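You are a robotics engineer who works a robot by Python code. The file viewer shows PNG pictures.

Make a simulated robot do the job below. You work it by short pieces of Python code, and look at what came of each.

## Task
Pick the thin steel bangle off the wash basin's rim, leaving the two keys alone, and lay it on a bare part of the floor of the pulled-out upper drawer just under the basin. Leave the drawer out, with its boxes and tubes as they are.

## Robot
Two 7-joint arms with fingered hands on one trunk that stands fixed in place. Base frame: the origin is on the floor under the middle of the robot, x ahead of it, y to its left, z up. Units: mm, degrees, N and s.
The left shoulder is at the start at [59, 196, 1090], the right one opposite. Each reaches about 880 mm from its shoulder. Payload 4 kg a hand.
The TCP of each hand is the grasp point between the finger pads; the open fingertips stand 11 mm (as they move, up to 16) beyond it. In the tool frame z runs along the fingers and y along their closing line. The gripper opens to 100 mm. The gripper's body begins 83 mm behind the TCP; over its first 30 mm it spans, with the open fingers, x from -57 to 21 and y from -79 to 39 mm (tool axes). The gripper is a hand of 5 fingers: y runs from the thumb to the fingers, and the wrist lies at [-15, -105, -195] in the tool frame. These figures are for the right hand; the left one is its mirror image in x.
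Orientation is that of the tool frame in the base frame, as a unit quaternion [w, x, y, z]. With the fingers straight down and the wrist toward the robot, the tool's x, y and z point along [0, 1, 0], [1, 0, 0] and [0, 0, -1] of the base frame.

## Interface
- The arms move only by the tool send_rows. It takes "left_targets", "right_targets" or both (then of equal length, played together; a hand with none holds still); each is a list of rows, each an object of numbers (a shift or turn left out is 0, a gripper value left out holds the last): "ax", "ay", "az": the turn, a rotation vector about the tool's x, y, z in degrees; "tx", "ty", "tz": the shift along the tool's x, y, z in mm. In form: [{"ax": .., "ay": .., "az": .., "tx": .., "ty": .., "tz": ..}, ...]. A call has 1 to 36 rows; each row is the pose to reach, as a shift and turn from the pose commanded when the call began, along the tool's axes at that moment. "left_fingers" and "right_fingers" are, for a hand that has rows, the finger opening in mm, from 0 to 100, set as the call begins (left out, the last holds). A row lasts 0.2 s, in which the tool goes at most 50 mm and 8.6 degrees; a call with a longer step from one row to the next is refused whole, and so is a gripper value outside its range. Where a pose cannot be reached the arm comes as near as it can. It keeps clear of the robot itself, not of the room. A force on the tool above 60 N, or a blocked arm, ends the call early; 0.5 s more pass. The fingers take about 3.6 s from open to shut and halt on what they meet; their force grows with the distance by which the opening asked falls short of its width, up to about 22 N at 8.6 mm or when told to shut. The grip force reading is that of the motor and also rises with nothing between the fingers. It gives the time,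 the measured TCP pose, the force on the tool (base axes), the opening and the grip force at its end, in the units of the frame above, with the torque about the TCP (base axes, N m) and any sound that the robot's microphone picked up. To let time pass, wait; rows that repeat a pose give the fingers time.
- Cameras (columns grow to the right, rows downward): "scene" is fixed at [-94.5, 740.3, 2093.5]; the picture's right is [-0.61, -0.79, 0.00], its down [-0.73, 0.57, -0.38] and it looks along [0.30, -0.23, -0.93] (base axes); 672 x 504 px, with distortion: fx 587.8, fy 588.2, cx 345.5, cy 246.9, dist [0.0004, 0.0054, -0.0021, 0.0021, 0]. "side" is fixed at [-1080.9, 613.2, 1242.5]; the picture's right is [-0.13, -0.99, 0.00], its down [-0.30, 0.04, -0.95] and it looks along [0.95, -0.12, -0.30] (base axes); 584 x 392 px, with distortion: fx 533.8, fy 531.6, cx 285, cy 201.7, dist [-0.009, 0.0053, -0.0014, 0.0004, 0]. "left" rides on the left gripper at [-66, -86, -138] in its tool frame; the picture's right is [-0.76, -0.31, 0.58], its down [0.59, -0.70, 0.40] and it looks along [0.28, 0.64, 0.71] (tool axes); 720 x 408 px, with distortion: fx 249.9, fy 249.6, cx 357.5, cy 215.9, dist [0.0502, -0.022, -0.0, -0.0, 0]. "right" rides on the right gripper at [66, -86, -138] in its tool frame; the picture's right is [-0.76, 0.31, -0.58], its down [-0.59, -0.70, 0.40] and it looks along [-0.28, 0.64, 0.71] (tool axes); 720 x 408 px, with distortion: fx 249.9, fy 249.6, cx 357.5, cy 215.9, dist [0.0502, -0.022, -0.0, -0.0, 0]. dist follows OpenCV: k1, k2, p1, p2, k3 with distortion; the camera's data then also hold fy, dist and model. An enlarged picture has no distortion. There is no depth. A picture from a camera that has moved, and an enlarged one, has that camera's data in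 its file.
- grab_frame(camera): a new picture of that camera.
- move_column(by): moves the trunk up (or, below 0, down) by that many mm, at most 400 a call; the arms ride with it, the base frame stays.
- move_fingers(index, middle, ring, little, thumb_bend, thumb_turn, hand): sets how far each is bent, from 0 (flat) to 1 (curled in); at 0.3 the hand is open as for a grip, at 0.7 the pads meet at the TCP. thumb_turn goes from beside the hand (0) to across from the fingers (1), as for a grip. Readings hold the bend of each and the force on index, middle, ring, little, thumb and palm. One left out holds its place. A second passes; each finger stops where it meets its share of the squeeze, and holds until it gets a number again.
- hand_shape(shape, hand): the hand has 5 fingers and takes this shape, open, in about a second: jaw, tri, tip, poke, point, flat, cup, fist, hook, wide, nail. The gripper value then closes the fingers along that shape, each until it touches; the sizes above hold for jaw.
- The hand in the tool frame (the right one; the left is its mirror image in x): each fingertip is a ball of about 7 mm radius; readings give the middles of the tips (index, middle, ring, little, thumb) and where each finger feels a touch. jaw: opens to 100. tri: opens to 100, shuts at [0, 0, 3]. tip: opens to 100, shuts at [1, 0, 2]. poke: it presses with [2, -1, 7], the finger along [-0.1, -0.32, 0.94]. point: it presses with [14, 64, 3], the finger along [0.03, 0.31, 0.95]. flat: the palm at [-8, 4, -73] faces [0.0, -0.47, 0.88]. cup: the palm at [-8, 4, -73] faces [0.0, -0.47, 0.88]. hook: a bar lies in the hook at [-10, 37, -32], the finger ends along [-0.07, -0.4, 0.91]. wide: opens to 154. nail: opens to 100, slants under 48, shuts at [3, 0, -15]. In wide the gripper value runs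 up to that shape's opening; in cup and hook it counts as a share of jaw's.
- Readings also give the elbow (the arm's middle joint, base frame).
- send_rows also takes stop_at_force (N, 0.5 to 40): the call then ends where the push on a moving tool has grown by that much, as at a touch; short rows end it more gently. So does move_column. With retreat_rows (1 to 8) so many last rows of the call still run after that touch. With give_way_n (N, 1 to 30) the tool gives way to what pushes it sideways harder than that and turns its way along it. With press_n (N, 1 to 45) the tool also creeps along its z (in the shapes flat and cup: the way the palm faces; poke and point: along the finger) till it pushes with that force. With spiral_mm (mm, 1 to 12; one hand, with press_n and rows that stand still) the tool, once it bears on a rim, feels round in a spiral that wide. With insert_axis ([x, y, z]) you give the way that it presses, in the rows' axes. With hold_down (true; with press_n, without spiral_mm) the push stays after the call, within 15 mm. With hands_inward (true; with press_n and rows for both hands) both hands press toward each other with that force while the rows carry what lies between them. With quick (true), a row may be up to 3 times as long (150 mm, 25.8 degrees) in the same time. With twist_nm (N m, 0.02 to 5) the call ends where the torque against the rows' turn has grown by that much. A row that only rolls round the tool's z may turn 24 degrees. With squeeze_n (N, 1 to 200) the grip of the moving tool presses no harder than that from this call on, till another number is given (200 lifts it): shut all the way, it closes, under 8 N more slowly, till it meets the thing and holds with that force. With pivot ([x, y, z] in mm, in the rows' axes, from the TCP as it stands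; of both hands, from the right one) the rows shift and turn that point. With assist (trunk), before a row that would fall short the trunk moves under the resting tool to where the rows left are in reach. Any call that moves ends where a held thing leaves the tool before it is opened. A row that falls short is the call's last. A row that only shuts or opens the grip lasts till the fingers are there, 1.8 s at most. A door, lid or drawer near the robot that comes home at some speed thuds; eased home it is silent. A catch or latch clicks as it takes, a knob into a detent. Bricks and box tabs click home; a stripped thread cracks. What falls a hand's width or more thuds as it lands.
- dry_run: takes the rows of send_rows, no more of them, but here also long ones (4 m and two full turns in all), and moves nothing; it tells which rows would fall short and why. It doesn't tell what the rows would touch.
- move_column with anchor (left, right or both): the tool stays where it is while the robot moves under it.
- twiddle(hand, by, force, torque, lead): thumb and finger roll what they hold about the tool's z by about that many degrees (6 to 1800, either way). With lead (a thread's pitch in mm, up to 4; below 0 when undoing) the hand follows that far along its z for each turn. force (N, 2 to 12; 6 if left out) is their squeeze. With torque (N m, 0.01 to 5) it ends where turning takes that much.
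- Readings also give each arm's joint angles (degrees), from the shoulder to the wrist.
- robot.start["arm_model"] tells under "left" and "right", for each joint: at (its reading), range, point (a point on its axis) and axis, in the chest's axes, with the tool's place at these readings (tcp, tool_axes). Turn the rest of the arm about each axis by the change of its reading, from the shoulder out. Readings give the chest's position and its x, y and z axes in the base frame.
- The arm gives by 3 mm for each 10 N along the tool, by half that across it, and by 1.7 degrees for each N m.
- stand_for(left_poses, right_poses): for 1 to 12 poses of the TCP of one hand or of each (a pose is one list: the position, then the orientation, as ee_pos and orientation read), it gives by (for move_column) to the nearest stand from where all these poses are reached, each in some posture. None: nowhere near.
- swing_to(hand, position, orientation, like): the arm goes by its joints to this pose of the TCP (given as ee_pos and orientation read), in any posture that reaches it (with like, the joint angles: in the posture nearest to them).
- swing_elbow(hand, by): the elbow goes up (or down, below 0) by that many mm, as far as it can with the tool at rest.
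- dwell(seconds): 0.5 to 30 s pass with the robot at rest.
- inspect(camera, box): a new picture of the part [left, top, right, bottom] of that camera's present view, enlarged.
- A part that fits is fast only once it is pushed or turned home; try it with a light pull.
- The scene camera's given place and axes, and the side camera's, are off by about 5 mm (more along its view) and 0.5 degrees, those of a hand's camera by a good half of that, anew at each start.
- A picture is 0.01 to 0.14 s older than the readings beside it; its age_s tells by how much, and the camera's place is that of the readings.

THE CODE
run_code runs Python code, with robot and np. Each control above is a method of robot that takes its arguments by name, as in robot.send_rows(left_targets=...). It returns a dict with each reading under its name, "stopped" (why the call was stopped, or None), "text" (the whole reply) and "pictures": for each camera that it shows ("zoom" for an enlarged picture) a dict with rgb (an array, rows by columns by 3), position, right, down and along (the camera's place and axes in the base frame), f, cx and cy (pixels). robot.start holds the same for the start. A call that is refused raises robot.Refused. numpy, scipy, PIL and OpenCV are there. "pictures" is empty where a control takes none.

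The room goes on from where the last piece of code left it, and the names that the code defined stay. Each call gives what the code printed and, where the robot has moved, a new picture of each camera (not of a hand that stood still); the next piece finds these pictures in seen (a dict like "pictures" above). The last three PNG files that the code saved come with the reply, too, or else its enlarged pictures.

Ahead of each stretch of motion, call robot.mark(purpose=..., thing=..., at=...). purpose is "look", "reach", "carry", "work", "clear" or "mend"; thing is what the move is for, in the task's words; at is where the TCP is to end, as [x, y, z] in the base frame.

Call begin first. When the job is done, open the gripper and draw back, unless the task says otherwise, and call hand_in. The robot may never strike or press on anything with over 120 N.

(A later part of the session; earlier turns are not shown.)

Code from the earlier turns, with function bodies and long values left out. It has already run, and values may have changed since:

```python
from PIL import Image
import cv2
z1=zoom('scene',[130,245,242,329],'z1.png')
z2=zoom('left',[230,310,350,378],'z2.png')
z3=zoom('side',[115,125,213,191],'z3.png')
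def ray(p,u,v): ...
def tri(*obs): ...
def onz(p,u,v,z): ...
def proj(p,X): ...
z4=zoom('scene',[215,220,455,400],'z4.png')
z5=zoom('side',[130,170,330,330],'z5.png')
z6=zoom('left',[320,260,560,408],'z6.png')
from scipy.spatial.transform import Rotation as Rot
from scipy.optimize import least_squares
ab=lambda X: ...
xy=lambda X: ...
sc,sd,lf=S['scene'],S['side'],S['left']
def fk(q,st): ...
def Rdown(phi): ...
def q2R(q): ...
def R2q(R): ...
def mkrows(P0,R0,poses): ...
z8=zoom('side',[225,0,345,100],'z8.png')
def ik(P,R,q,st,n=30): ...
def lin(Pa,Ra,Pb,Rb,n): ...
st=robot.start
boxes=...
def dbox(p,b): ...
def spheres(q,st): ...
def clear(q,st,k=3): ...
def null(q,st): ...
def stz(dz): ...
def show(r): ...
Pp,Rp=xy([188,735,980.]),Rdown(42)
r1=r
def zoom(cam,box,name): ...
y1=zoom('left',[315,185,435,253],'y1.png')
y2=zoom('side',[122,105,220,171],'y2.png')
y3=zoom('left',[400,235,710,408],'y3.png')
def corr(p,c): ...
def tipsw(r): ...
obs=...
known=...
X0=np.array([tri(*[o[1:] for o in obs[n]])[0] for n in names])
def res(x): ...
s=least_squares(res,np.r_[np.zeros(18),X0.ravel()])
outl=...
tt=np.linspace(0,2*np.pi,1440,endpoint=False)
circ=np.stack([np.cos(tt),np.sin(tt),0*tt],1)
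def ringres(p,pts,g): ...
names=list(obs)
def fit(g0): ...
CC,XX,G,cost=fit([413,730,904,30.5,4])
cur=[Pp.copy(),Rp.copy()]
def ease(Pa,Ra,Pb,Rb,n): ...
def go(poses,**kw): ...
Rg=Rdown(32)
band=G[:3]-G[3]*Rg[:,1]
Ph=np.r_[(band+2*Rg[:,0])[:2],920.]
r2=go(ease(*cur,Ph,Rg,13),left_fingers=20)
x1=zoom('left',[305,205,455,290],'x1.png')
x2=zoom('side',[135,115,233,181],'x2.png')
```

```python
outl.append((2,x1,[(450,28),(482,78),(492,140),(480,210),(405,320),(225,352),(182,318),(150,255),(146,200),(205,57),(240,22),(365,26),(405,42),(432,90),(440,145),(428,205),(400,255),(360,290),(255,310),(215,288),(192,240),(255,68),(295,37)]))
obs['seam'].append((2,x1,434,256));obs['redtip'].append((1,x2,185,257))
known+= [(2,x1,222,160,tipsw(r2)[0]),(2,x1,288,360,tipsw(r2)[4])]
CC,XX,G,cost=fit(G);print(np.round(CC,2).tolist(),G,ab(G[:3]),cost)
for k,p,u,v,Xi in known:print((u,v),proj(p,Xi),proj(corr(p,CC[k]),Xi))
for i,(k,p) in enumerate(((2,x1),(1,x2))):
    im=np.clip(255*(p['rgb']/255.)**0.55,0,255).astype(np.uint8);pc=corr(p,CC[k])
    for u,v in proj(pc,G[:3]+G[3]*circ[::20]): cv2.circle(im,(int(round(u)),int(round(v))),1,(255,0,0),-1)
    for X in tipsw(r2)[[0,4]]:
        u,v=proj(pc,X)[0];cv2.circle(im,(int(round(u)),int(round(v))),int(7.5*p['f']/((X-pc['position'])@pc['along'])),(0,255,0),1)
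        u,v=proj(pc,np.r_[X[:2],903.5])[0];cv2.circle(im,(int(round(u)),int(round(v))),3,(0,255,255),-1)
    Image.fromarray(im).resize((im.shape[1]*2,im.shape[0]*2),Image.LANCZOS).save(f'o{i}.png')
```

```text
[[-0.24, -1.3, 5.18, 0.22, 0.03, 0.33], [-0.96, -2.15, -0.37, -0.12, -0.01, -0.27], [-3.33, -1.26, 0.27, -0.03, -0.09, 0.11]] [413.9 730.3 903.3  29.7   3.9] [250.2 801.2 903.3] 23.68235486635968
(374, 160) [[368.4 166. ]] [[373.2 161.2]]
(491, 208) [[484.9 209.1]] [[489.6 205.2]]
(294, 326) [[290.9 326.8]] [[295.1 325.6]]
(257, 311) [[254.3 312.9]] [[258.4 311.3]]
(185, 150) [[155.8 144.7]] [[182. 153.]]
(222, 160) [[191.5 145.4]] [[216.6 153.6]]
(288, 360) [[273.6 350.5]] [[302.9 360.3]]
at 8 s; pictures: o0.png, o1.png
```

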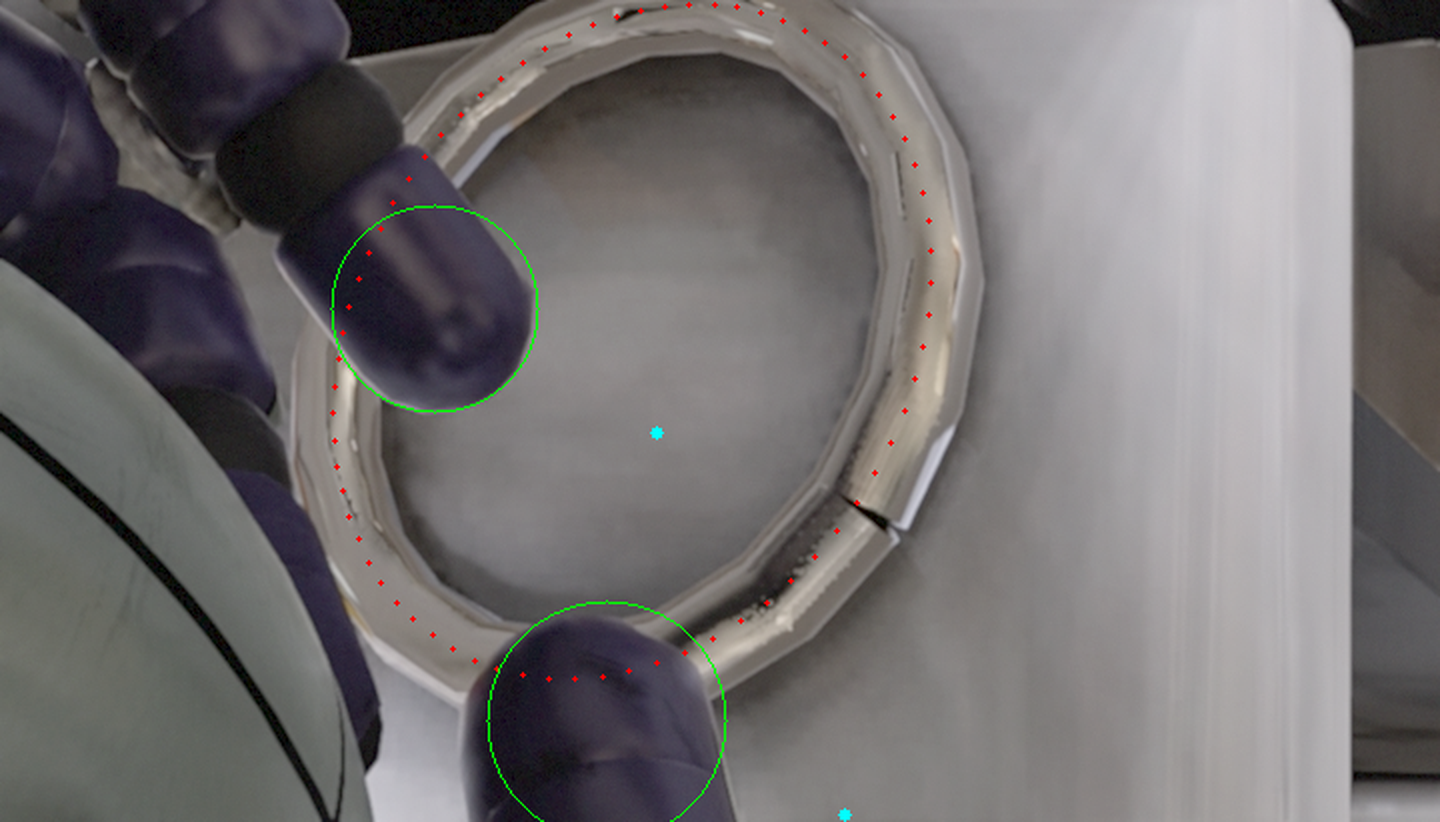

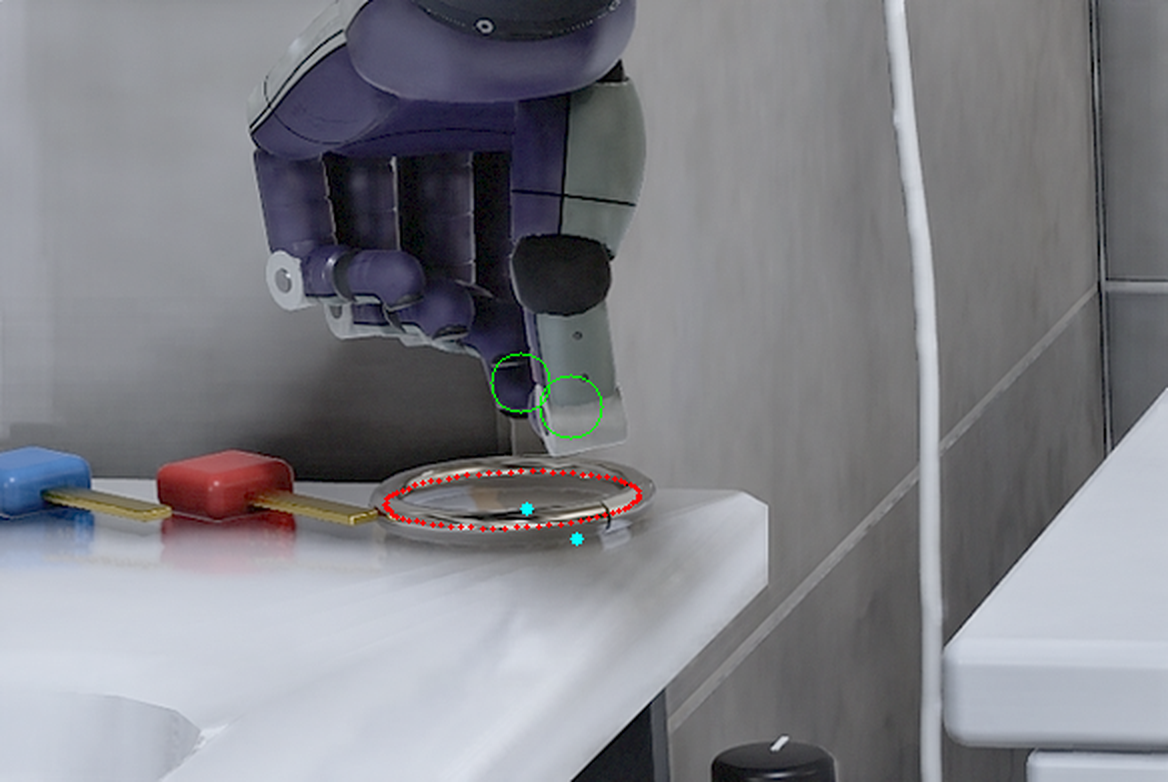

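```python
band=G[:3]-G[3]*Rg[:,1]
Pg=np.r_[(band+3*Rg[:,0]+0.3*Rg[:,1])[:2],898.]
robot.mark(purpose='reach',thing='thin steel bangle',at=[Pg[0],Pg[1],893])
r=go(ease(*cur,Pg,Rg,4))
assert not r['stopped']
r3=go([(cur[0].copy(),Rg)]*5,press_n=3)
print(r3['text'][:400])
x1=zoom('left',[300,185,460,310],'x1.png')
x2=zoom('side',[135,115,233,181],'x2.png')
print(band,tipsw(r3))
```

```text
stopped None
  t 9.5
  left_ee_pos [385.1, 721.3, 898.7]
  left_orientation [-0.001, 0.573, 0.819, 0.0]
  left_ft_force [-1.4, -0.8, -0.4]
  left_moment [0.0, 0.0, 0.01]
  left_grip_width 20.2
  left_finger_force 0.0
  left_shape nail
  left_bend [0.72, 0.91, 0.93, 0.95, 0.48, 1.0]
  left_finger forces [0.0, 0.0, 0.1, 0.0, 0.0, 0.0]
  left_fingertips [[-2.5, 17.3, -13.8], [7.4, -12.2, -32.5], [23.5, -15.5, -41.7], [34.4, -16.2, -48.1], [-3.9, -18.1, -14.7]]
  left_joint angles [59.1, 105.8, -65.0, 78.0, 108.1, -43.6, -9.5]
  left_elbow [14.1, 532.8, 1141.6]
  left joints allow a turn about the tool's z of [60.0, -110.0]
  chest position [38.3, 0.3, 1092.1]
  tcp ab [224.  786.4 898.7] elbow ab [ -98.8  523.7 1141.6]
stopped None
  t 10.8
  left_ee_pos [385.3, 722.6, 893.2]
  left_orientation [0.0, 0.574, 0.819, 0.001]
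  left_ft_force [0.0, 0.7, 1.8]
  left_mean force [0.27, -0.21, 0.5]
  left_moment [-0.02, -0.04, 0.01]
  left_grip_width 20.5
  left_finger_force 0.1
  left_shape nail
  left_bend [0.73, 0.91, 0.93, 0.95, 0.48, 1.0]
  left_finger forces [2.0, 0.0, 0.1, 0.0, 0.0, 0.0]
  left_fingertips [[-2.3, 17.8, -14.7], [7.4, -12.2, -32.5], [23.5, -15.5, -41.7], [34.4, -16.2, -48.1], [-3.9, -18.1, -14.7]]
  left_touch [[-6.1, 17.6, -5.8], None, None, None, None]
  left_joint angles [59.1, 105.8, -65.8, 78.2, 108.3, -42.6, -9.5]
  left_elbow [14.1, 532.8, 1141.6]
  left joints allow a turn about the tool's z of [60.0, -120.0]
  chest position [38.2, 0.1, 1092.1]
  tcp ab [223.9 787.7 893.2] elbow ab [ -98.8  523.7 1141.6]
t: 10.8
left_ee_pos: [385.3, 722.6, 893.2]
left_orientation: [0.0, 0.574, 0.819, 0.001]
left_ft_force: [0.0, 0.7, 1.8]
left_mean force: [0.27, -0.21, 0.5]
left_moment: [-0.02, -0.04, 0.01]
left_grip_width: 20.5
left_finger_force: 0.1
left_shape: nail
left_bend: [0.73, 0.91, 0.93, 0.95, 0.48, 1.0]
left_finger forces: [2.0, 0.0, 0.1, 0.0, 0.0, 0.0]
left_fingertips: [[-2.3, 17.8, -14.7], [7.4, -12.2,
[385.9 720.2 903.3] [[402.8 726.5 907.9]
 [371.3 725.3 925.7]
 [362.7 739.3 934.9]
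 [358.3 749.3 941.3]
 [369.6 712.7 907.9]]
at 11 s; pictures: scene, left, side, x1.png, x2.png
```

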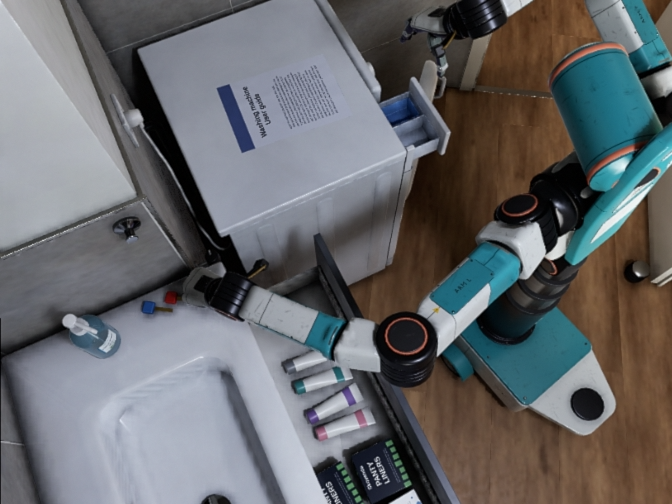

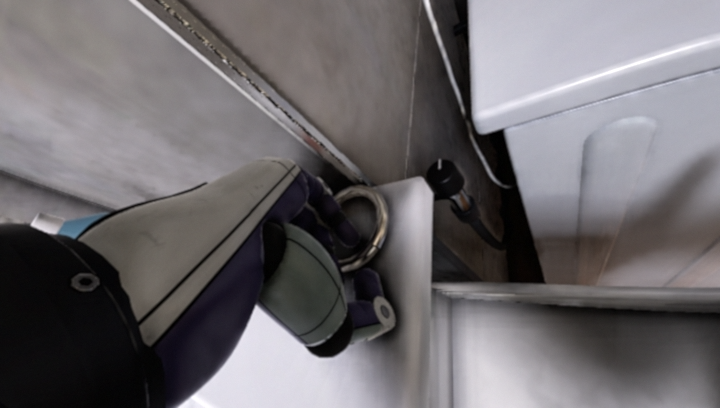

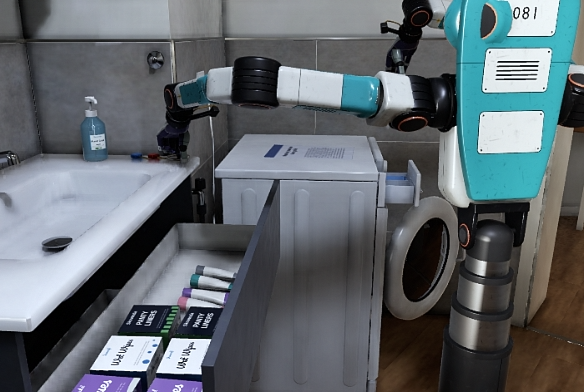

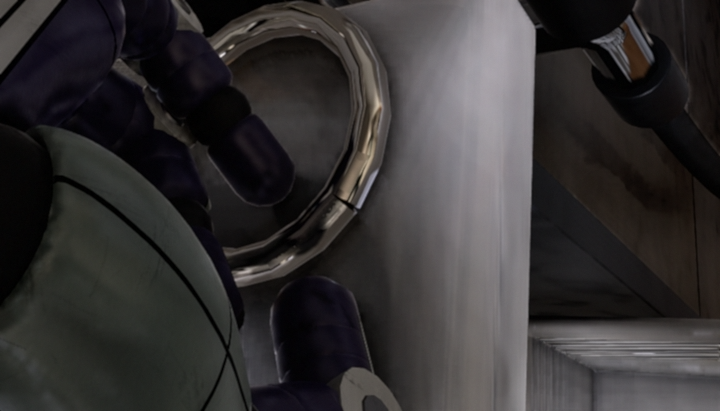

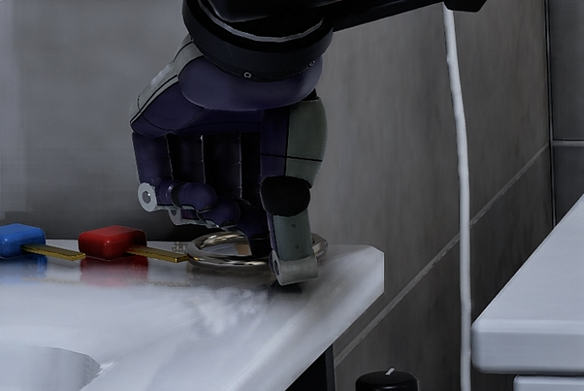

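```python
robot.mark(purpose='reach',thing='thin steel bangle',at=[Pg[0],Pg[1],892])
r=go([(cur[0].copy(),Rg)]*3,press_n=3.5)
r4=go([(cur[0].copy(),Rg)]*5,press_n=3,squeeze_n=5,left_fingers=0)
def zoomb(cam,box,name,g=0.6):
    p=robot.inspect(camera=cam,box=box)['pictures']['zoom']
    Image.fromarray(np.clip(255*(p['rgb']/255.)**g,0,255).astype(np.uint8)).save(name);return p
w1=zoomb('left',[290,175,440,300],'x1.png')
w2=zoomb('side',[135,115,233,181],'x2.png')
print(band,tipsw(r4))
```

```text
stopped None
  t 11.6
  left_ee_pos [385.3, 722.9, 893.2]
  left_orientation [0.001, 0.574, 0.819, 0.0]
  left_ft_force [1.3, 0.3, 3.6]
  left_mean force [0.58, -0.75, 3.16]
  left_moment [0.0, -0.03, 0.0]
  left_grip_width 19.6
  left_finger_force 0.0
  left_shape nail
  left_bend [0.73, 0.91, 0.93, 0.95, 0.48, 1.0]
  left_finger forces [3.6, 0.0, 0.1, 0.0, 0.1, 0.0]
  left_fingertips [[-3.3, 16.4, -13.9], [7.4, -12.2, -32.5], [23.5, -15.5, -41.7], [34.4, -16.2, -48.1], [-3.9, -18.1, -14.7]]
  left_touch [[-6.0, 15.9, -5.8], None, None, None, None]
  left_joint angles [59.2, 105.8, -65.8, 78.1, 108.5, -42.6, -9.8]
  left_elbow [14.1, 532.8, 1141.6]
  left joints allow a turn about the tool's z of [60.0, -120.0]
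  chest position [38.2, -0.1, 1092.1]
  tcp ab [223.8 788.  893.2] elbow ab [ -98.8  523.7 1141.6]
stopped None
  t 14.2
  left_ee_pos [384.2, 722.7, 893.2]
  left_orientation [0.0, 0.574, 0.819, 0.0]
  left_ft_force [-0.1, -1.2, 3.1]
  left_mean force [-0.21, 0.13, 2.87]
  left_moment [-0.03, 0.02, -0.02]
  left_grip_width 3.5
  left_finger_force 5.6
  left_shape nail
  left_bend [0.77, 1.0, 1.0, 1.0, 0.47, 1.0]
  left_finger forces [6.8, 0.0, 0.0, 0.1, 6.8, 0.1]
  left_fingertips [[-3.6, 7.9, -16.5], [6.8, -15.7, -45.7], [22.9, -19.0, -53.9], [32.4, -17.5, -60.2], [-1.7, -9.6, -16.5]]
  left_touch [[-5.1, 4.3, -13.8], None, None, None, [-2.1, -5.1, -13.7]]
  left_joint angles [59.1, 105.7, -65.9, 78.0, 108.4, -42.6, -9.8]
  left_elbow [13.5, 533.2, 1140.3]
  left joints allow a turn about the tool's z of [60.0, -120.0]
  chest position [38.1, -0.1, 1092.1]
  tcp ab [222.8 787.6 893.2] elbow ab [ -99.5  524.  1140.3]
[385.9 720.2 903.3] [[392.9 722.  909.7]
 [367.1 723.7 938.9]
 [358.5 737.7 947.1]
 [356.7 747.2 953.4]
 [375.8 717.8 909.7]]
at 14 s; pictures: scene, left, side, x1.png, x2.png
```

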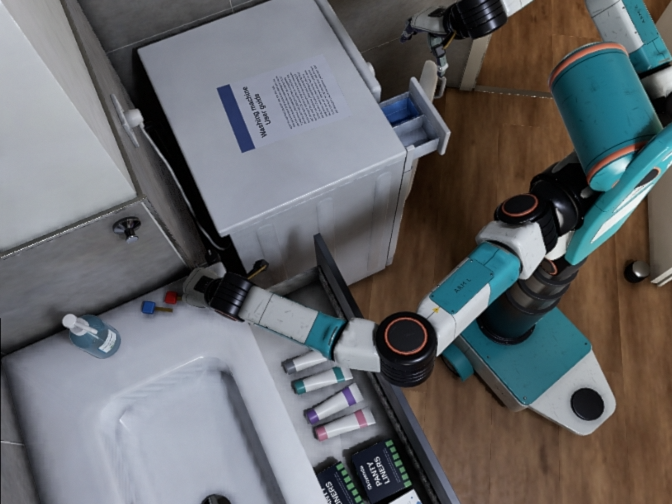

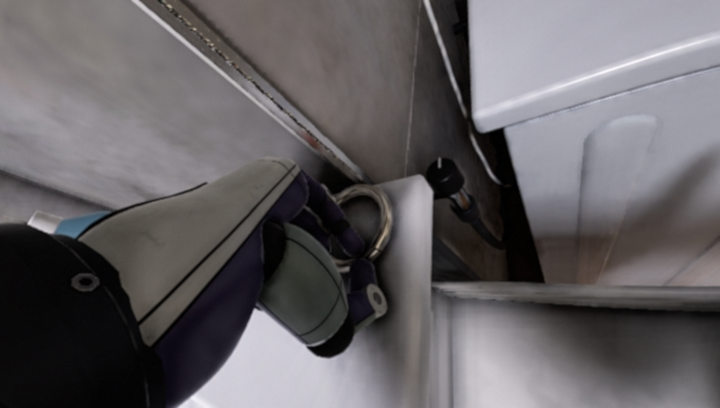

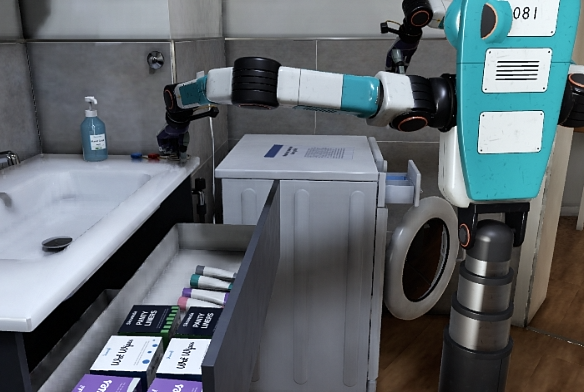

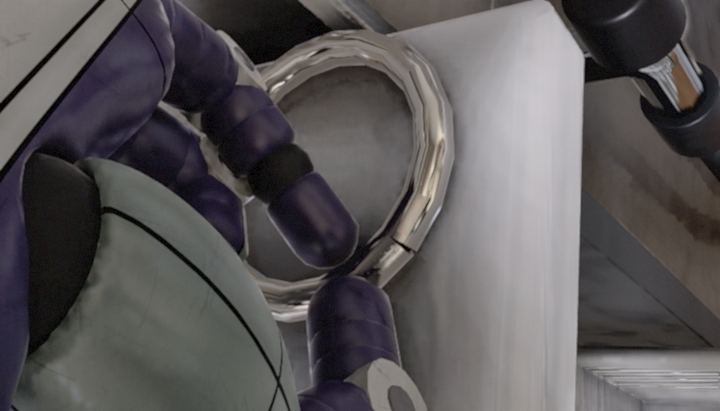

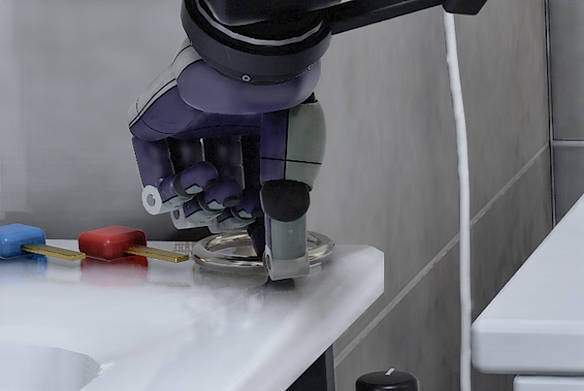

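```python
def ringpts(g):
    Rr=Rot.from_rotvec(np.radians([g[3],g[4],0])).as_matrix();return g[:3]+29.7*circ@Rr.T
def fitring(O,g0):
    def f(g):
        Cc=ringpts(g);e=[]
        for k,p,pts in O:
            pc=corr(p,CC[k])
            for u,v in pts:
                o,d=ray(pc,u,v);e.append(np.linalg.norm(np.cross(Cc-o,d),axis=1).min()-3.9)
        return np.array(e)
    s=least_squares(f,g0);return s.x,np.abs(s.fun).mean()
g,e=fitring([(2,w1,[(263,66),(290,50),(335,30),(385,35),(420,57),(445,100),(453,155),(442,205),(385,287),(300,321),(270,110),(300,85),(340,68),(378,72),(403,100),(413,150),(400,205),(365,252),(300,283),(265,277)]),
 (1,w2,[(193,252),(335,247),(245,274),(215,270),(225,234),(315,233),(320,265)])],np.r_[G[:3]+[1,-3,0],0,0])
print(g,e,ab(g[:3]));Cc=ringpts(g);m=tipsw(r4)[[0,4]].mean(0);print(m,Cc[np.linalg.norm(Cc-m,axis=1).argmin()])
w3=zoomb('left',[330,240,390,285],'x1.png',0.5)
w4=zoomb('side',[160,145,196,169],'x2.png',0.5)
```

```text
[412.4 726.8 902.7   0.2  -0.8] 0.3084462026565361 [249.5 797.5 902.7]
[384.3 719.9 909.7] [383.6 719.7 902.3]
at 14 s; pictures: x1.png, x2.png
```

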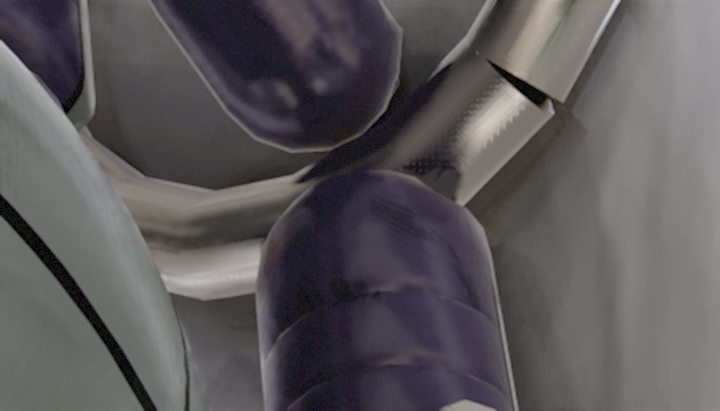

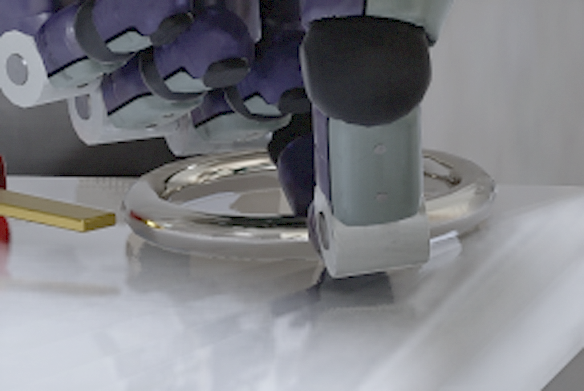

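```python
robot.mark(purpose='carry',thing='thin steel bangle',at=(cur[0]+[0,0,12]).tolist())
r5=go([(cur[0]+[0,0,d],Rg) for d in (4,12)])
w1=zoomb('left',[290,175,440,300],'x1.png')
w2=zoomb('side',[135,115,233,181],'x2.png')
```

```text
stopped None
  t 15.0
  left_ee_pos [385.6, 722.6, 901.9]
  left_orientation [0.0, 0.573, 0.819, -0.001]
  left_ft_force [-0.3, 0.1, -1.2]
  left_moment [0.04, 0.02, 0.0]
  left_grip_width 3.0
  left_finger_force 5.3
  left_shape nail
  left_bend [0.77, 1.0, 1.0, 1.0, 0.47, 1.0]
  left_finger forces [4.5, 0.1, 0.0, 0.0, 4.7, 0.0]
  left_fingertips [[-3.5, 8.5, -16.2], [6.8, -15.7, -45.7], [22.9, -19.0, -53.9], [32.4, -17.5, -60.2], [-2.0, -9.8, -15.3]]
  left_touch [[-4.0, 4.3, -15.1], None, None, None, [-2.8, -5.3, -14.1]]
  left_joint angles [59.1, 105.8, -64.3, 77.9, 107.9, -44.2, -9.4]
  left_elbow [12.8, 534.0, 1136.2]
  left joints allow a turn about the tool's z of [60.0, -110.0]
  chest position [38.3, 0.2, 1092.1]
  tcp ab [224.2 787.8 901.9] elbow ab [-100.3  524.6 1136.2]
at 15 s; pictures: scene, left, side, x1.png, x2.png
```

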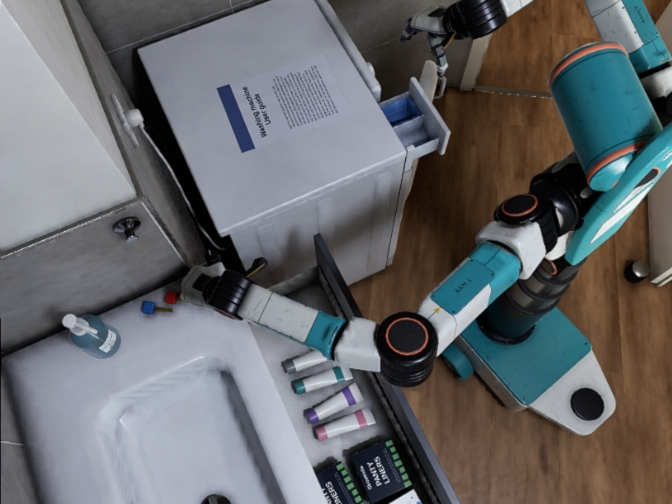

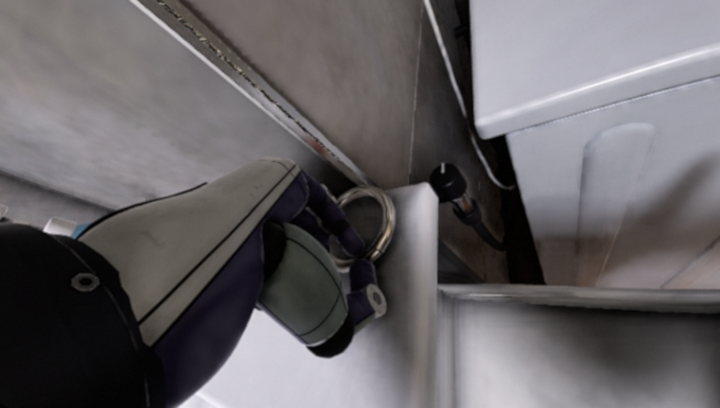

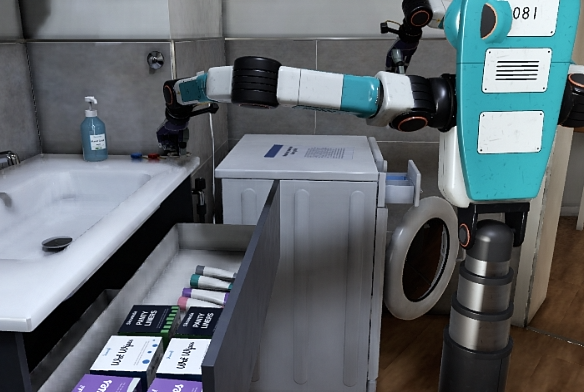

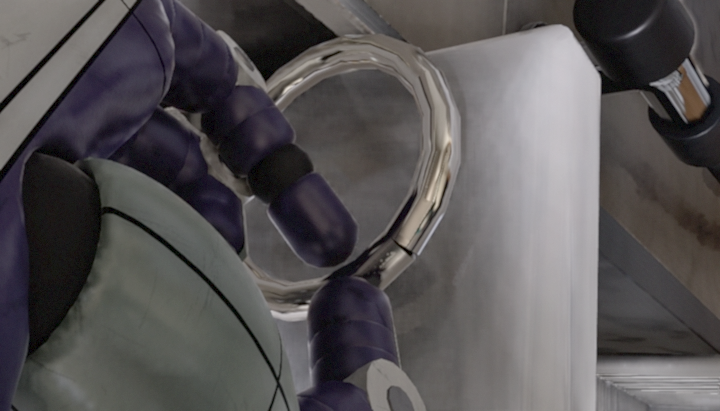

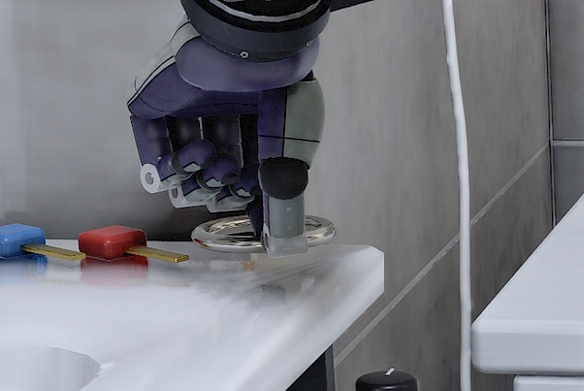

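```python
import time
time.sleep(2.0)
rr=robot.inspect(camera='left',box=[290,175,440,300]);w1b=rr['pictures']['zoom'];print(rr['text'][:700])
a=cv2.cvtColor(w1['rgb'],cv2.COLOR_RGB2GRAY);b=cv2.cvtColor(w1b['rgb'],cv2.COLOR_RGB2GRAY)
Image.fromarray((255*(np.stack([a,b,b],2)/255.)**.6).astype(np.uint8)).save('d.png')
g,e=fitring([(2,w1,[(268,80),(300,55),(345,34),(395,40),(428,60),(452,100),(461,155),(448,210),(388,290),(300,321),(285,105),(315,82),(350,70),(385,75),(411,102),(421,150),(408,205),(368,255),(300,283),(265,277)]),
 (1,w2,[(192,235),(336,229),(245,254),(215,251),(225,217),(315,216),(320,246)])],np.r_[G[:3]+[1,-3,9],0,0]);print(g,e)
Rn=q2R(r5['left_orientation']);print('ring in tool',Rn.T@(g[:3]-r5['left_ee_pos']))
yc=corr(y3,CC[2]);s4=corr(z4,CC[0])
print('floor corners',[ab(onz(yc,u,v,622.5)) for u,v in [(98,101),(576,190),(586,405),(47,405)]])
print('wall tops',[ab(onz(yc,u,v,705)) for u,v in [(60,74),(630,166),(640,158),(655,405),(668,405)]])
print('tube',[ab(onz(s4,u,v,z)) for u,v,z in [(196,401,639),(335,338,626),(206,433,639),(356,378,626)]],[ab(onz(yc,u,v,636)) for u,v in [(193,373),(280,410)]])
print('basin edge',[ab(onz(corr(y1,CC[2]),u,v,895)) for u,v in [(692,130),(640,400)]],[ab(onz(corr(sc,CC[0]),u,v,895)) for u,v in [(270,380),(322,500)]])
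print('front top',[ab(onz(corr(z5,CC[1]),u,v,837)) for u,v in [(400,24),(257,388)]],[ab(onz(corr(z6,CC[2]),u,v,837)) for u,v in [(375,82),(484,408)]])
```

```text
3.30 times; it has an f, cx and cy of its own
[412.1 726.4 911.4  -0.1   1.6] 0.32469664380963803
ring in tool [-5.5 26.2 -9.5]
floor corners [array([244.7, 814.6, 622.5]), array([246.6, 540.7, 622.5]), array([139.8, 541.7, 622.5]), array([ 12.7, 811.2, 622.5])]
wall tops [array([246.9, 816.7, 705. ]), array([249.1, 538.8, 705. ]), array([253.5, 535.7, 705. ]), array([153.4, 537.8, 705. ]), array([155. , 534.4, 705. ])]
tube [array([ 78.7, 713.6, 639. ]), array([ 78.6, 577.9, 626. ]), array([ 49.2, 717.1, 639. ]), array([ 37.5, 576.8, 626. ])] [array([ 78.3, 715.5, 636. ]), array([ 79.8, 667.3, 636. ])]
basin edge [array([272.3, 739.5, 895. ]), array([223.9, 738.5, 895. ])] [array([  3.3, 752.3, 895. ]), array([-243.5,  752.9,  895. ])]
front top [array([276.8, 531.3, 837. ]), array([-527.6,  528.5,  837. ])] [array([277.4, 531.3, 837. ]), array([123.4, 532.7, 837. ])]
at 15 s; pictures: d.png
```

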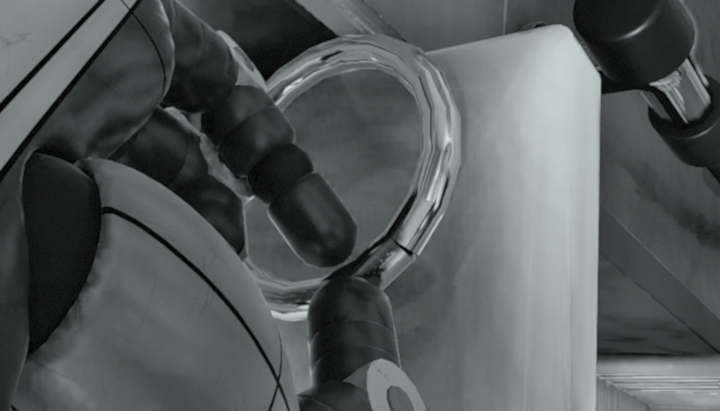

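```python
from scipy.interpolate import BSpline
boxes.update({'basin':([-640,742,872],[283,1240,900]),'side':([245,530,610],[258,825,708]),'tubes':([-150,570,620],[80,720,655]),'cab':([-630,762,712],[272,1240,872]),'wall':([293,800,0],[900,1300,2400])})
def curve(ctrl,n,k=2,ramp=0.25):
    ctrl=np.array(ctrl,float);m=len(ctrl)
    sp=BSpline(np.r_[[0]*k,np.linspace(0,1,m-k+1),[1]*k],ctrl,k)
    u=np.linspace(0,1,500);Q=sp(u);L=np.r_[0,np.cumsum(np.linalg.norm(np.diff(Q[:,:3],axis=0),axis=1))]
    t=np.linspace(0,1,500);v=np.minimum(1,np.minimum(t,1-t)/ramp)+0.05;sft=np.cumsum(v);sft=(sft-sft[0])/(sft[-1]-sft[0])
    W=sp(np.interp(np.interp(np.arange(1,n+1)/n,t,sft)*L[-1],L,u))
    return [(xy(w[:3]),Rdown(w[3])) for w in W],W
c0=ab(cur[0])
path,W=curve([[*c0,32],[c0[0],c0[1],930,32],[185,710,932,14],[155,653,915,0],[155,653,800,0],[155,653,690,0]],24)
q=np.array(r5['left_joint angles'])
for (P,R),w in zip(path+[(xy([155,655,616]),Rdown(0))],list(W)+[0]):
    q=ik(P,R,q,r5);print(w,q,ab(fk(q,r5)[0][3]),clear(q,r5,2))
print(robot.dry_run(left_targets=mkrows(*cur,path+[(xy([155,655,616]),Rdown(0))]))['text'])
```

```text
[222.7 787.4 907.9  32. ] [ 59.2 106.  -63.7  77.9 107.9 -45.   -9.6] [-100.6  524.2 1142.8] [(('knuckle', 'wall'), 26), (('thumb', 'basin'), 41)]
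[222.1 786.2 913.7  31.7] [ 59.4 106.3 -63.1  78.1 107.9 -45.8  -9.8] [-102.2  523.4 1144.2] [(('knuckle', 'wall'), 27), (('thumb', 'basin'), 47)]
[219.8 781.4 921.2  30.6] [ 59.9 107.3 -62.8  79.1 108.6 -46.7 -10.9] [-106.7  521.1 1147.3] [(('knuckle', 'wall'), 30), (('thumb', 'basin'), 54)]
[215.  771.5 927.3  28.3] [ 61.  108.9 -63.5  81.1 110.4 -47.2 -13.3] [-114.8  517.  1151.8] [(('knuckle', 'wall'), 36), (('thumb', 'basin'), 60)]
[208.2 757.6 930.4  25. ] [ 62.5 111.1 -65.1  83.9 112.9 -47.3 -16.9] [-125.7  511.3 1156.3] [(('knuckle', 'wall'), 48), (('thumb', 'basin'), 63)]
[199.8 740.4 931.1  21. ] [ 64.5 113.4 -67.4  87.2 115.8 -47.4 -21.4] [-138.5  504.4 1160. ] [(('knuckle', 'wall'), 62), (('thumb', 'basin'), 65)]
[190.6 721.8 930.5  16.7] [ 66.8 115.8 -69.8  90.5 118.5 -47.8 -26.3] [-151.5  496.8 1162.1] [(('thumb', 'basin'), 69), (('knuckle', 'basin'), 73)]
[181.3 703.4 928.4  12.3] [ 69.1 117.9 -72.1  93.6 120.9 -48.5 -31.2] [-163.8  489.4 1162.6] [(('knuckle', 'basin'), 71), (('thumb', 'basin'), 73)]
[172.  685.3 924.6   7.9] [ 71.3 119.9 -74.4  96.5 122.9 -49.3 -36. ] [-175.3  482.1 1161.6] [(('knuckle', 'basin'), 70), (('thumb', 'basin'), 79)]
[163.3 668.8 916.    3.9] [ 73.4 121.5 -77.2  99.1 124.6 -49.6 -40.7] [-184.9  476.  1159.1] [(('knuckle', 'basin'), 67), (('thumb', 'basin'), 82)]
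[158.  658.7 899.    1.4] [ 74.9 122.1 -80.8 100.7 125.4 -48.4 -44.3] [-189.5  473.5 1154.7] [(('knuckle', 'basin'), 57), (('thumb', 'basin'), 78)]
[155.6 654.2 879.    0.3] [ 75.9 121.8 -84.4 101.2 125.7 -46.4 -46.8] [-190.   474.3 1149.8] [(('knuckle', 'basin'), 45), (('palm', 'basin'), 69)]
[155.  653.  858.3   0. ] [ 76.7 121.  -87.9 101.1 126.  -43.9 -48.7] [-187.9  477.  1144.5] [(('knuckle', 'basin'), 34), (('palm', 'basin'), 55)]
[155.  653.  837.6   0. ] [ 77.5 119.9 -91.4 100.6 126.3 -41.4 -50.4] [-184.4  480.6 1138.8] [(('knuckle', 'basin'), 28), (('palm', 'basin'), 43)]
[155.  653.  816.8   0. ] [ 78.4 118.7 -95.   99.9 126.8 -38.9 -52.3] [-180.4  484.5 1132.7] [(('knuckle', 'basin'), 27), (('palm', 'basin'), 35)]
[155.  653.  796.1   0. ] [ 79.5 117.4 -98.8  98.9 127.7 -36.5 -54.3] [-175.8  488.6 1126. ] [(('knuckle', 'basin'), 27), (('palm', 'basin'), 32)]
[155.  653.  775.4   0. ] [  80.9  116.  -102.7   97.7  128.9  -34.2  -56.7] [-170.6  492.8 1118.8] [(('palm', 'basin'), 32), (('knuckle', 'basin'), 33)]
[155.  653.  754.7   0. ] [  82.6  114.4 -106.9   96.3  130.5  -32.1  -59.3] [-164.8  497.1 1111. ] [(('flange', 'basin'), 32), (('palm', 'basin'), 33)]
[155.  653.  735.7   0. ] [  84.6  112.9 -111.1   94.8  132.3  -30.2  -62.1] [-159.   501.  1103.3] [(('wrist', 'basin'), 28), (('flange', 'basin'), 32)]
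[155. 653. 720.   0.] [  86.6  111.7 -114.9   93.5  134.2  -28.7  -64.6] [-153.9  504.2 1096.5] [(('wrist', 'basin'), 24), (('fore', 'basin'), 32)]
[155.  653.  707.5   0. ] [  88.5  110.6 -118.2   92.3  135.9  -27.7  -66.8] [-149.6  506.6 1090.9] [(('wrist', 'basin'), 22), (('cam', 'front'), 28)]
[155.  653.  698.4   0. ] [  90.   109.9 -120.7   91.3  137.3  -26.9  -68.6] [-146.4  508.4 1086.6] [(('wrist', 'basin'), 22), (('cam', 'front'), 26)]
[155.  653.  692.6   0. ] [  91.1  109.4 -122.4   90.7  138.2  -26.5  -69.7] [-144.2  509.4 1083.8] [(('wrist', 'basin'), 22), (('cam', 'front'), 26)]
[155. 653. 690.   0.] [  91.6  109.2 -123.2   90.4  138.7  -26.3  -70.2] [-143.3  509.9 1082.5] [(('wrist', 'basin'), 22), (('cam', 'front'), 26)]
0 [ 109.4  101.4 -147.    80.7  164.   -21.8  -96.2] [-101.1  526.4 1054.4] [(('knuckle', 'side'), 17), (('wrist', 'basin'), 23)]
every row is in reach
left fingertips at the last pose, as now bent (base frame): [[299.0, 602.0, 629.0], [277.0, 619.0, 659.0], [277.0, 634.0, 666.0], [281.0, 643.0, 673.0], [281.0, 608.0, 628.0]]
at 15 s; pictures: scene, side
```

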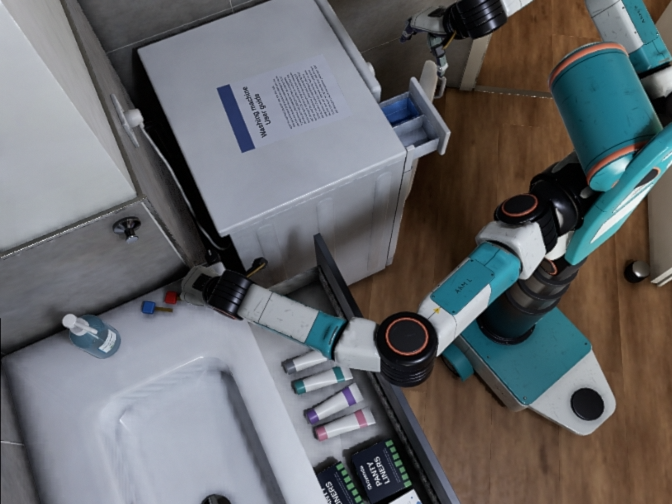

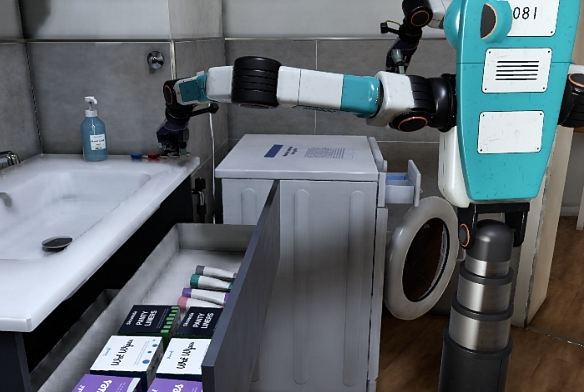

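```python
path,W=curve([[*c0,32],[c0[0],c0[1],930,32],[185,710,932,15],[155,653,915,2],[155,653,840,2],[155,653,750,2]],21)
robot.mark(purpose='carry',thing='thin steel bangle',at=xy([155,653,617]).tolist())
r6=go(path)
v1=zoomb('left',[290,175,440,300],'x1.png')
v2=zoomb('side',[130,90,330,290],'x2.png',0.8)
print(clear(np.array(r6['left_joint angles']),r6,5))
```

```text
stopped None
  t 19.4
  left_ee_pos [290.8, 605.4, 747.5]
  left_orientation [0.001, 0.767, 0.642, -0.001]
  left_ft_force [-0.7, 0.5, -0.7]
  left_moment [-0.01, 0.01, 0.02]
  left_grip_width 3.0
  left_finger_force 4.6
  left_shape nail
  left_bend [0.77, 1.0, 1.0, 1.0, 0.47, 1.0]
  left_finger forces [4.5, 0.0, 0.0, 0.0, 4.6, 0.1]
  left_fingertips [[-3.5, 8.5, -16.2], [6.8, -15.7, -45.7], [22.9, -19.0, -53.9], [32.4, -17.5, -60.2], [-4.5, -11.6, -15.3]]
  left_touch [[-4.2, 3.9, -14.7], None, None, None, [-2.9, -6.2, -13.0]]
  left_joint angles [83.3, 114.3, -108.5, 96.6, 129.4, -30.0, -57.2]
  left_elbow [-55.9, 520.3, 1107.6]
  left joints allow a turn about the tool's z of [140.0, -20.0]
  chest position [38.3, 0.3, 1092.1]
  tcp ab [156.3 653.2 747.5] elbow ab [-164.6  496.7 1107.6]
[(('flange', 'basin'), 34), (('palm', 'basin'), 35), (('wrist', 'basin'), 36), (('fore', 'basin'), 44), (('knuckle', 'cab'), 46)]
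at 19 s; pictures: scene, left, side, x1.png, x2.png
```

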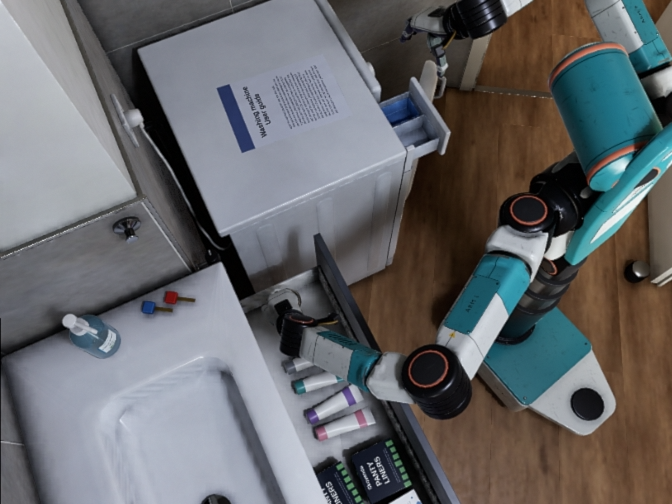

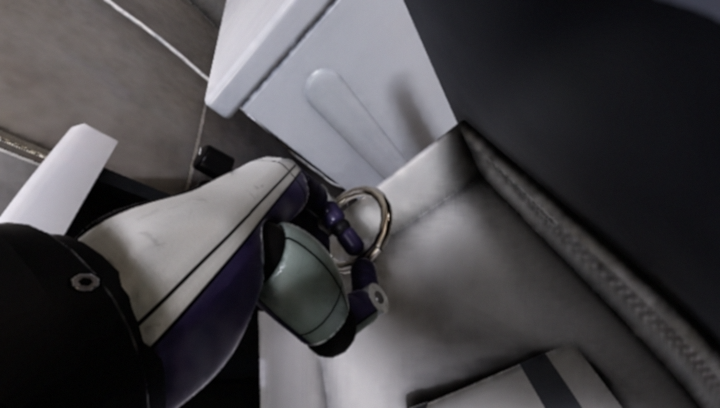

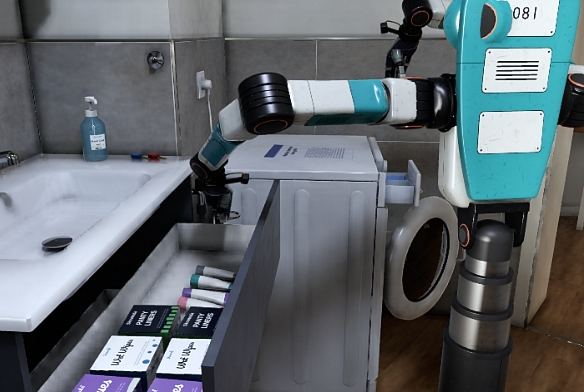

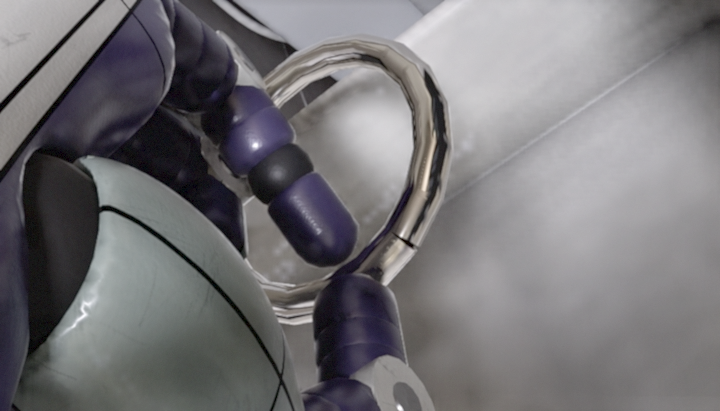

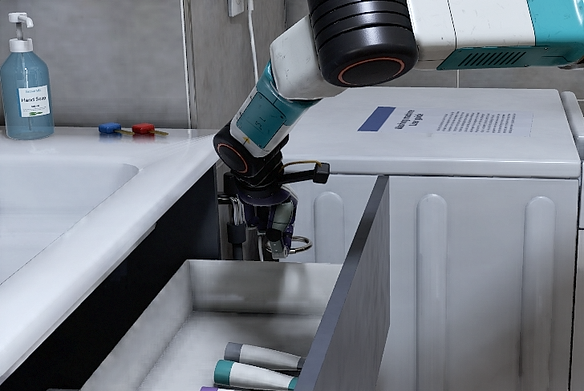

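```python
robot.mark(purpose='carry',thing='thin steel bangle',at=xy([155,654,617]).tolist())
Rl=Rdown(2)
r7=go(ease(*cur,xy([155,654,630]),Rl,8))
if not r7['stopped']:
    r8=go([(cur[0]+[0,0,-2.*i],Rl) for i in range(1,11)],stop_at_force=1.5)
v1=zoomb('left',[260,150,560,400],'x1.png')
v2=zoomb('side',[160,160,290,290],'x2.png',0.8)
v3=zoomb('side',[190,235,260,282],'x3.png',0.7)
```

```text
stopped None
  t 21.6
  left_ee_pos [289.9, 608.0, 630.3]
  left_orientation [-0.001, 0.767, 0.642, -0.001]
  left_ft_force [0.4, 1.1, 0.9]
  left_moment [-0.01, 0.02, -0.01]
  left_grip_width 3.1
  left_finger_force 5.3
  left_shape nail
  left_bend [0.77, 1.0, 1.0, 1.0, 0.47, 1.0]
  left_finger forces [4.6, 0.0, 0.0, 0.1, 4.5, 0.0]
  left_fingertips [[-3.5, 8.5, -16.2], [6.8, -15.7, -45.7], [22.9, -19.0, -53.9], [32.4, -17.5, -60.2], [-3.6, -10.6, -15.1]]
  left_touch [[-4.0, 3.6, -15.7], None, None, None, [-2.7, -4.5, -14.1]]
  left_joint angles [109.4, 105.2, -146.9, 83.2, 150.6, -21.8, -82.3]
  left_elbow [-9.3, 532.9, 1048.7]
  left joints allow a turn about the tool's z of [10.0, -30.0]
  chest position [38.3, 0.3, 1092.2]
  tcp ab [154.9 655.5 630.3] elbow ab [-121.7  518.9 1048.7]
stopped None
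  t 22.9
  left_ee_pos [291.4, 606.8, 622.6]
  left_orientation [0.001, 0.767, 0.642, -0.001]
  left_ft_force [0.6, -0.9, -0.2]
  left_moment [0.02, -0.02, 0.03]
  left_grip_width 3.1
  left_finger_force 5.0
  left_shape nail
  left_bend [0.77, 1.0, 1.0, 1.0, 0.47, 1.0]
  left_finger forces [4.6, 0.1, 0.0, 0.0, 4.6, 0.0]
  left_fingertips [[-3.5, 8.5, -16.2], [6.8, -15.7, -45.7], [22.9, -19.0, -53.9], [32.4, -17.5, -60.2], [-3.6, -10.6, -15.1]]
  left_touch [[-3.9, 4.2, -15.2], None, None, None, [-2.7, -4.8, -14.6]]
  left_joint angles [105.3, 102.1, -147.4, 82.7, 163.8, -20.0, -92.6]
  left_elbow [6.8, 536.7, 1053.6]
  left hand out of reach, approached as far as the arm can row 5 (row 5: joint 3, 5 at its end (1 is at the shoulder); short by 5.0 mm and 0.0 degrees)
  left joints allow a turn about the tool's z of [0.0, -30.0]
  chest position [38.3, 0.3, 1092.3]
  tcp ab [156.6 654.7 622.6] elbow ab [-106.8  526.  1053.6]
at 23 s; pictures: scene, left, side, x1.png, x2.png, x3.png
```

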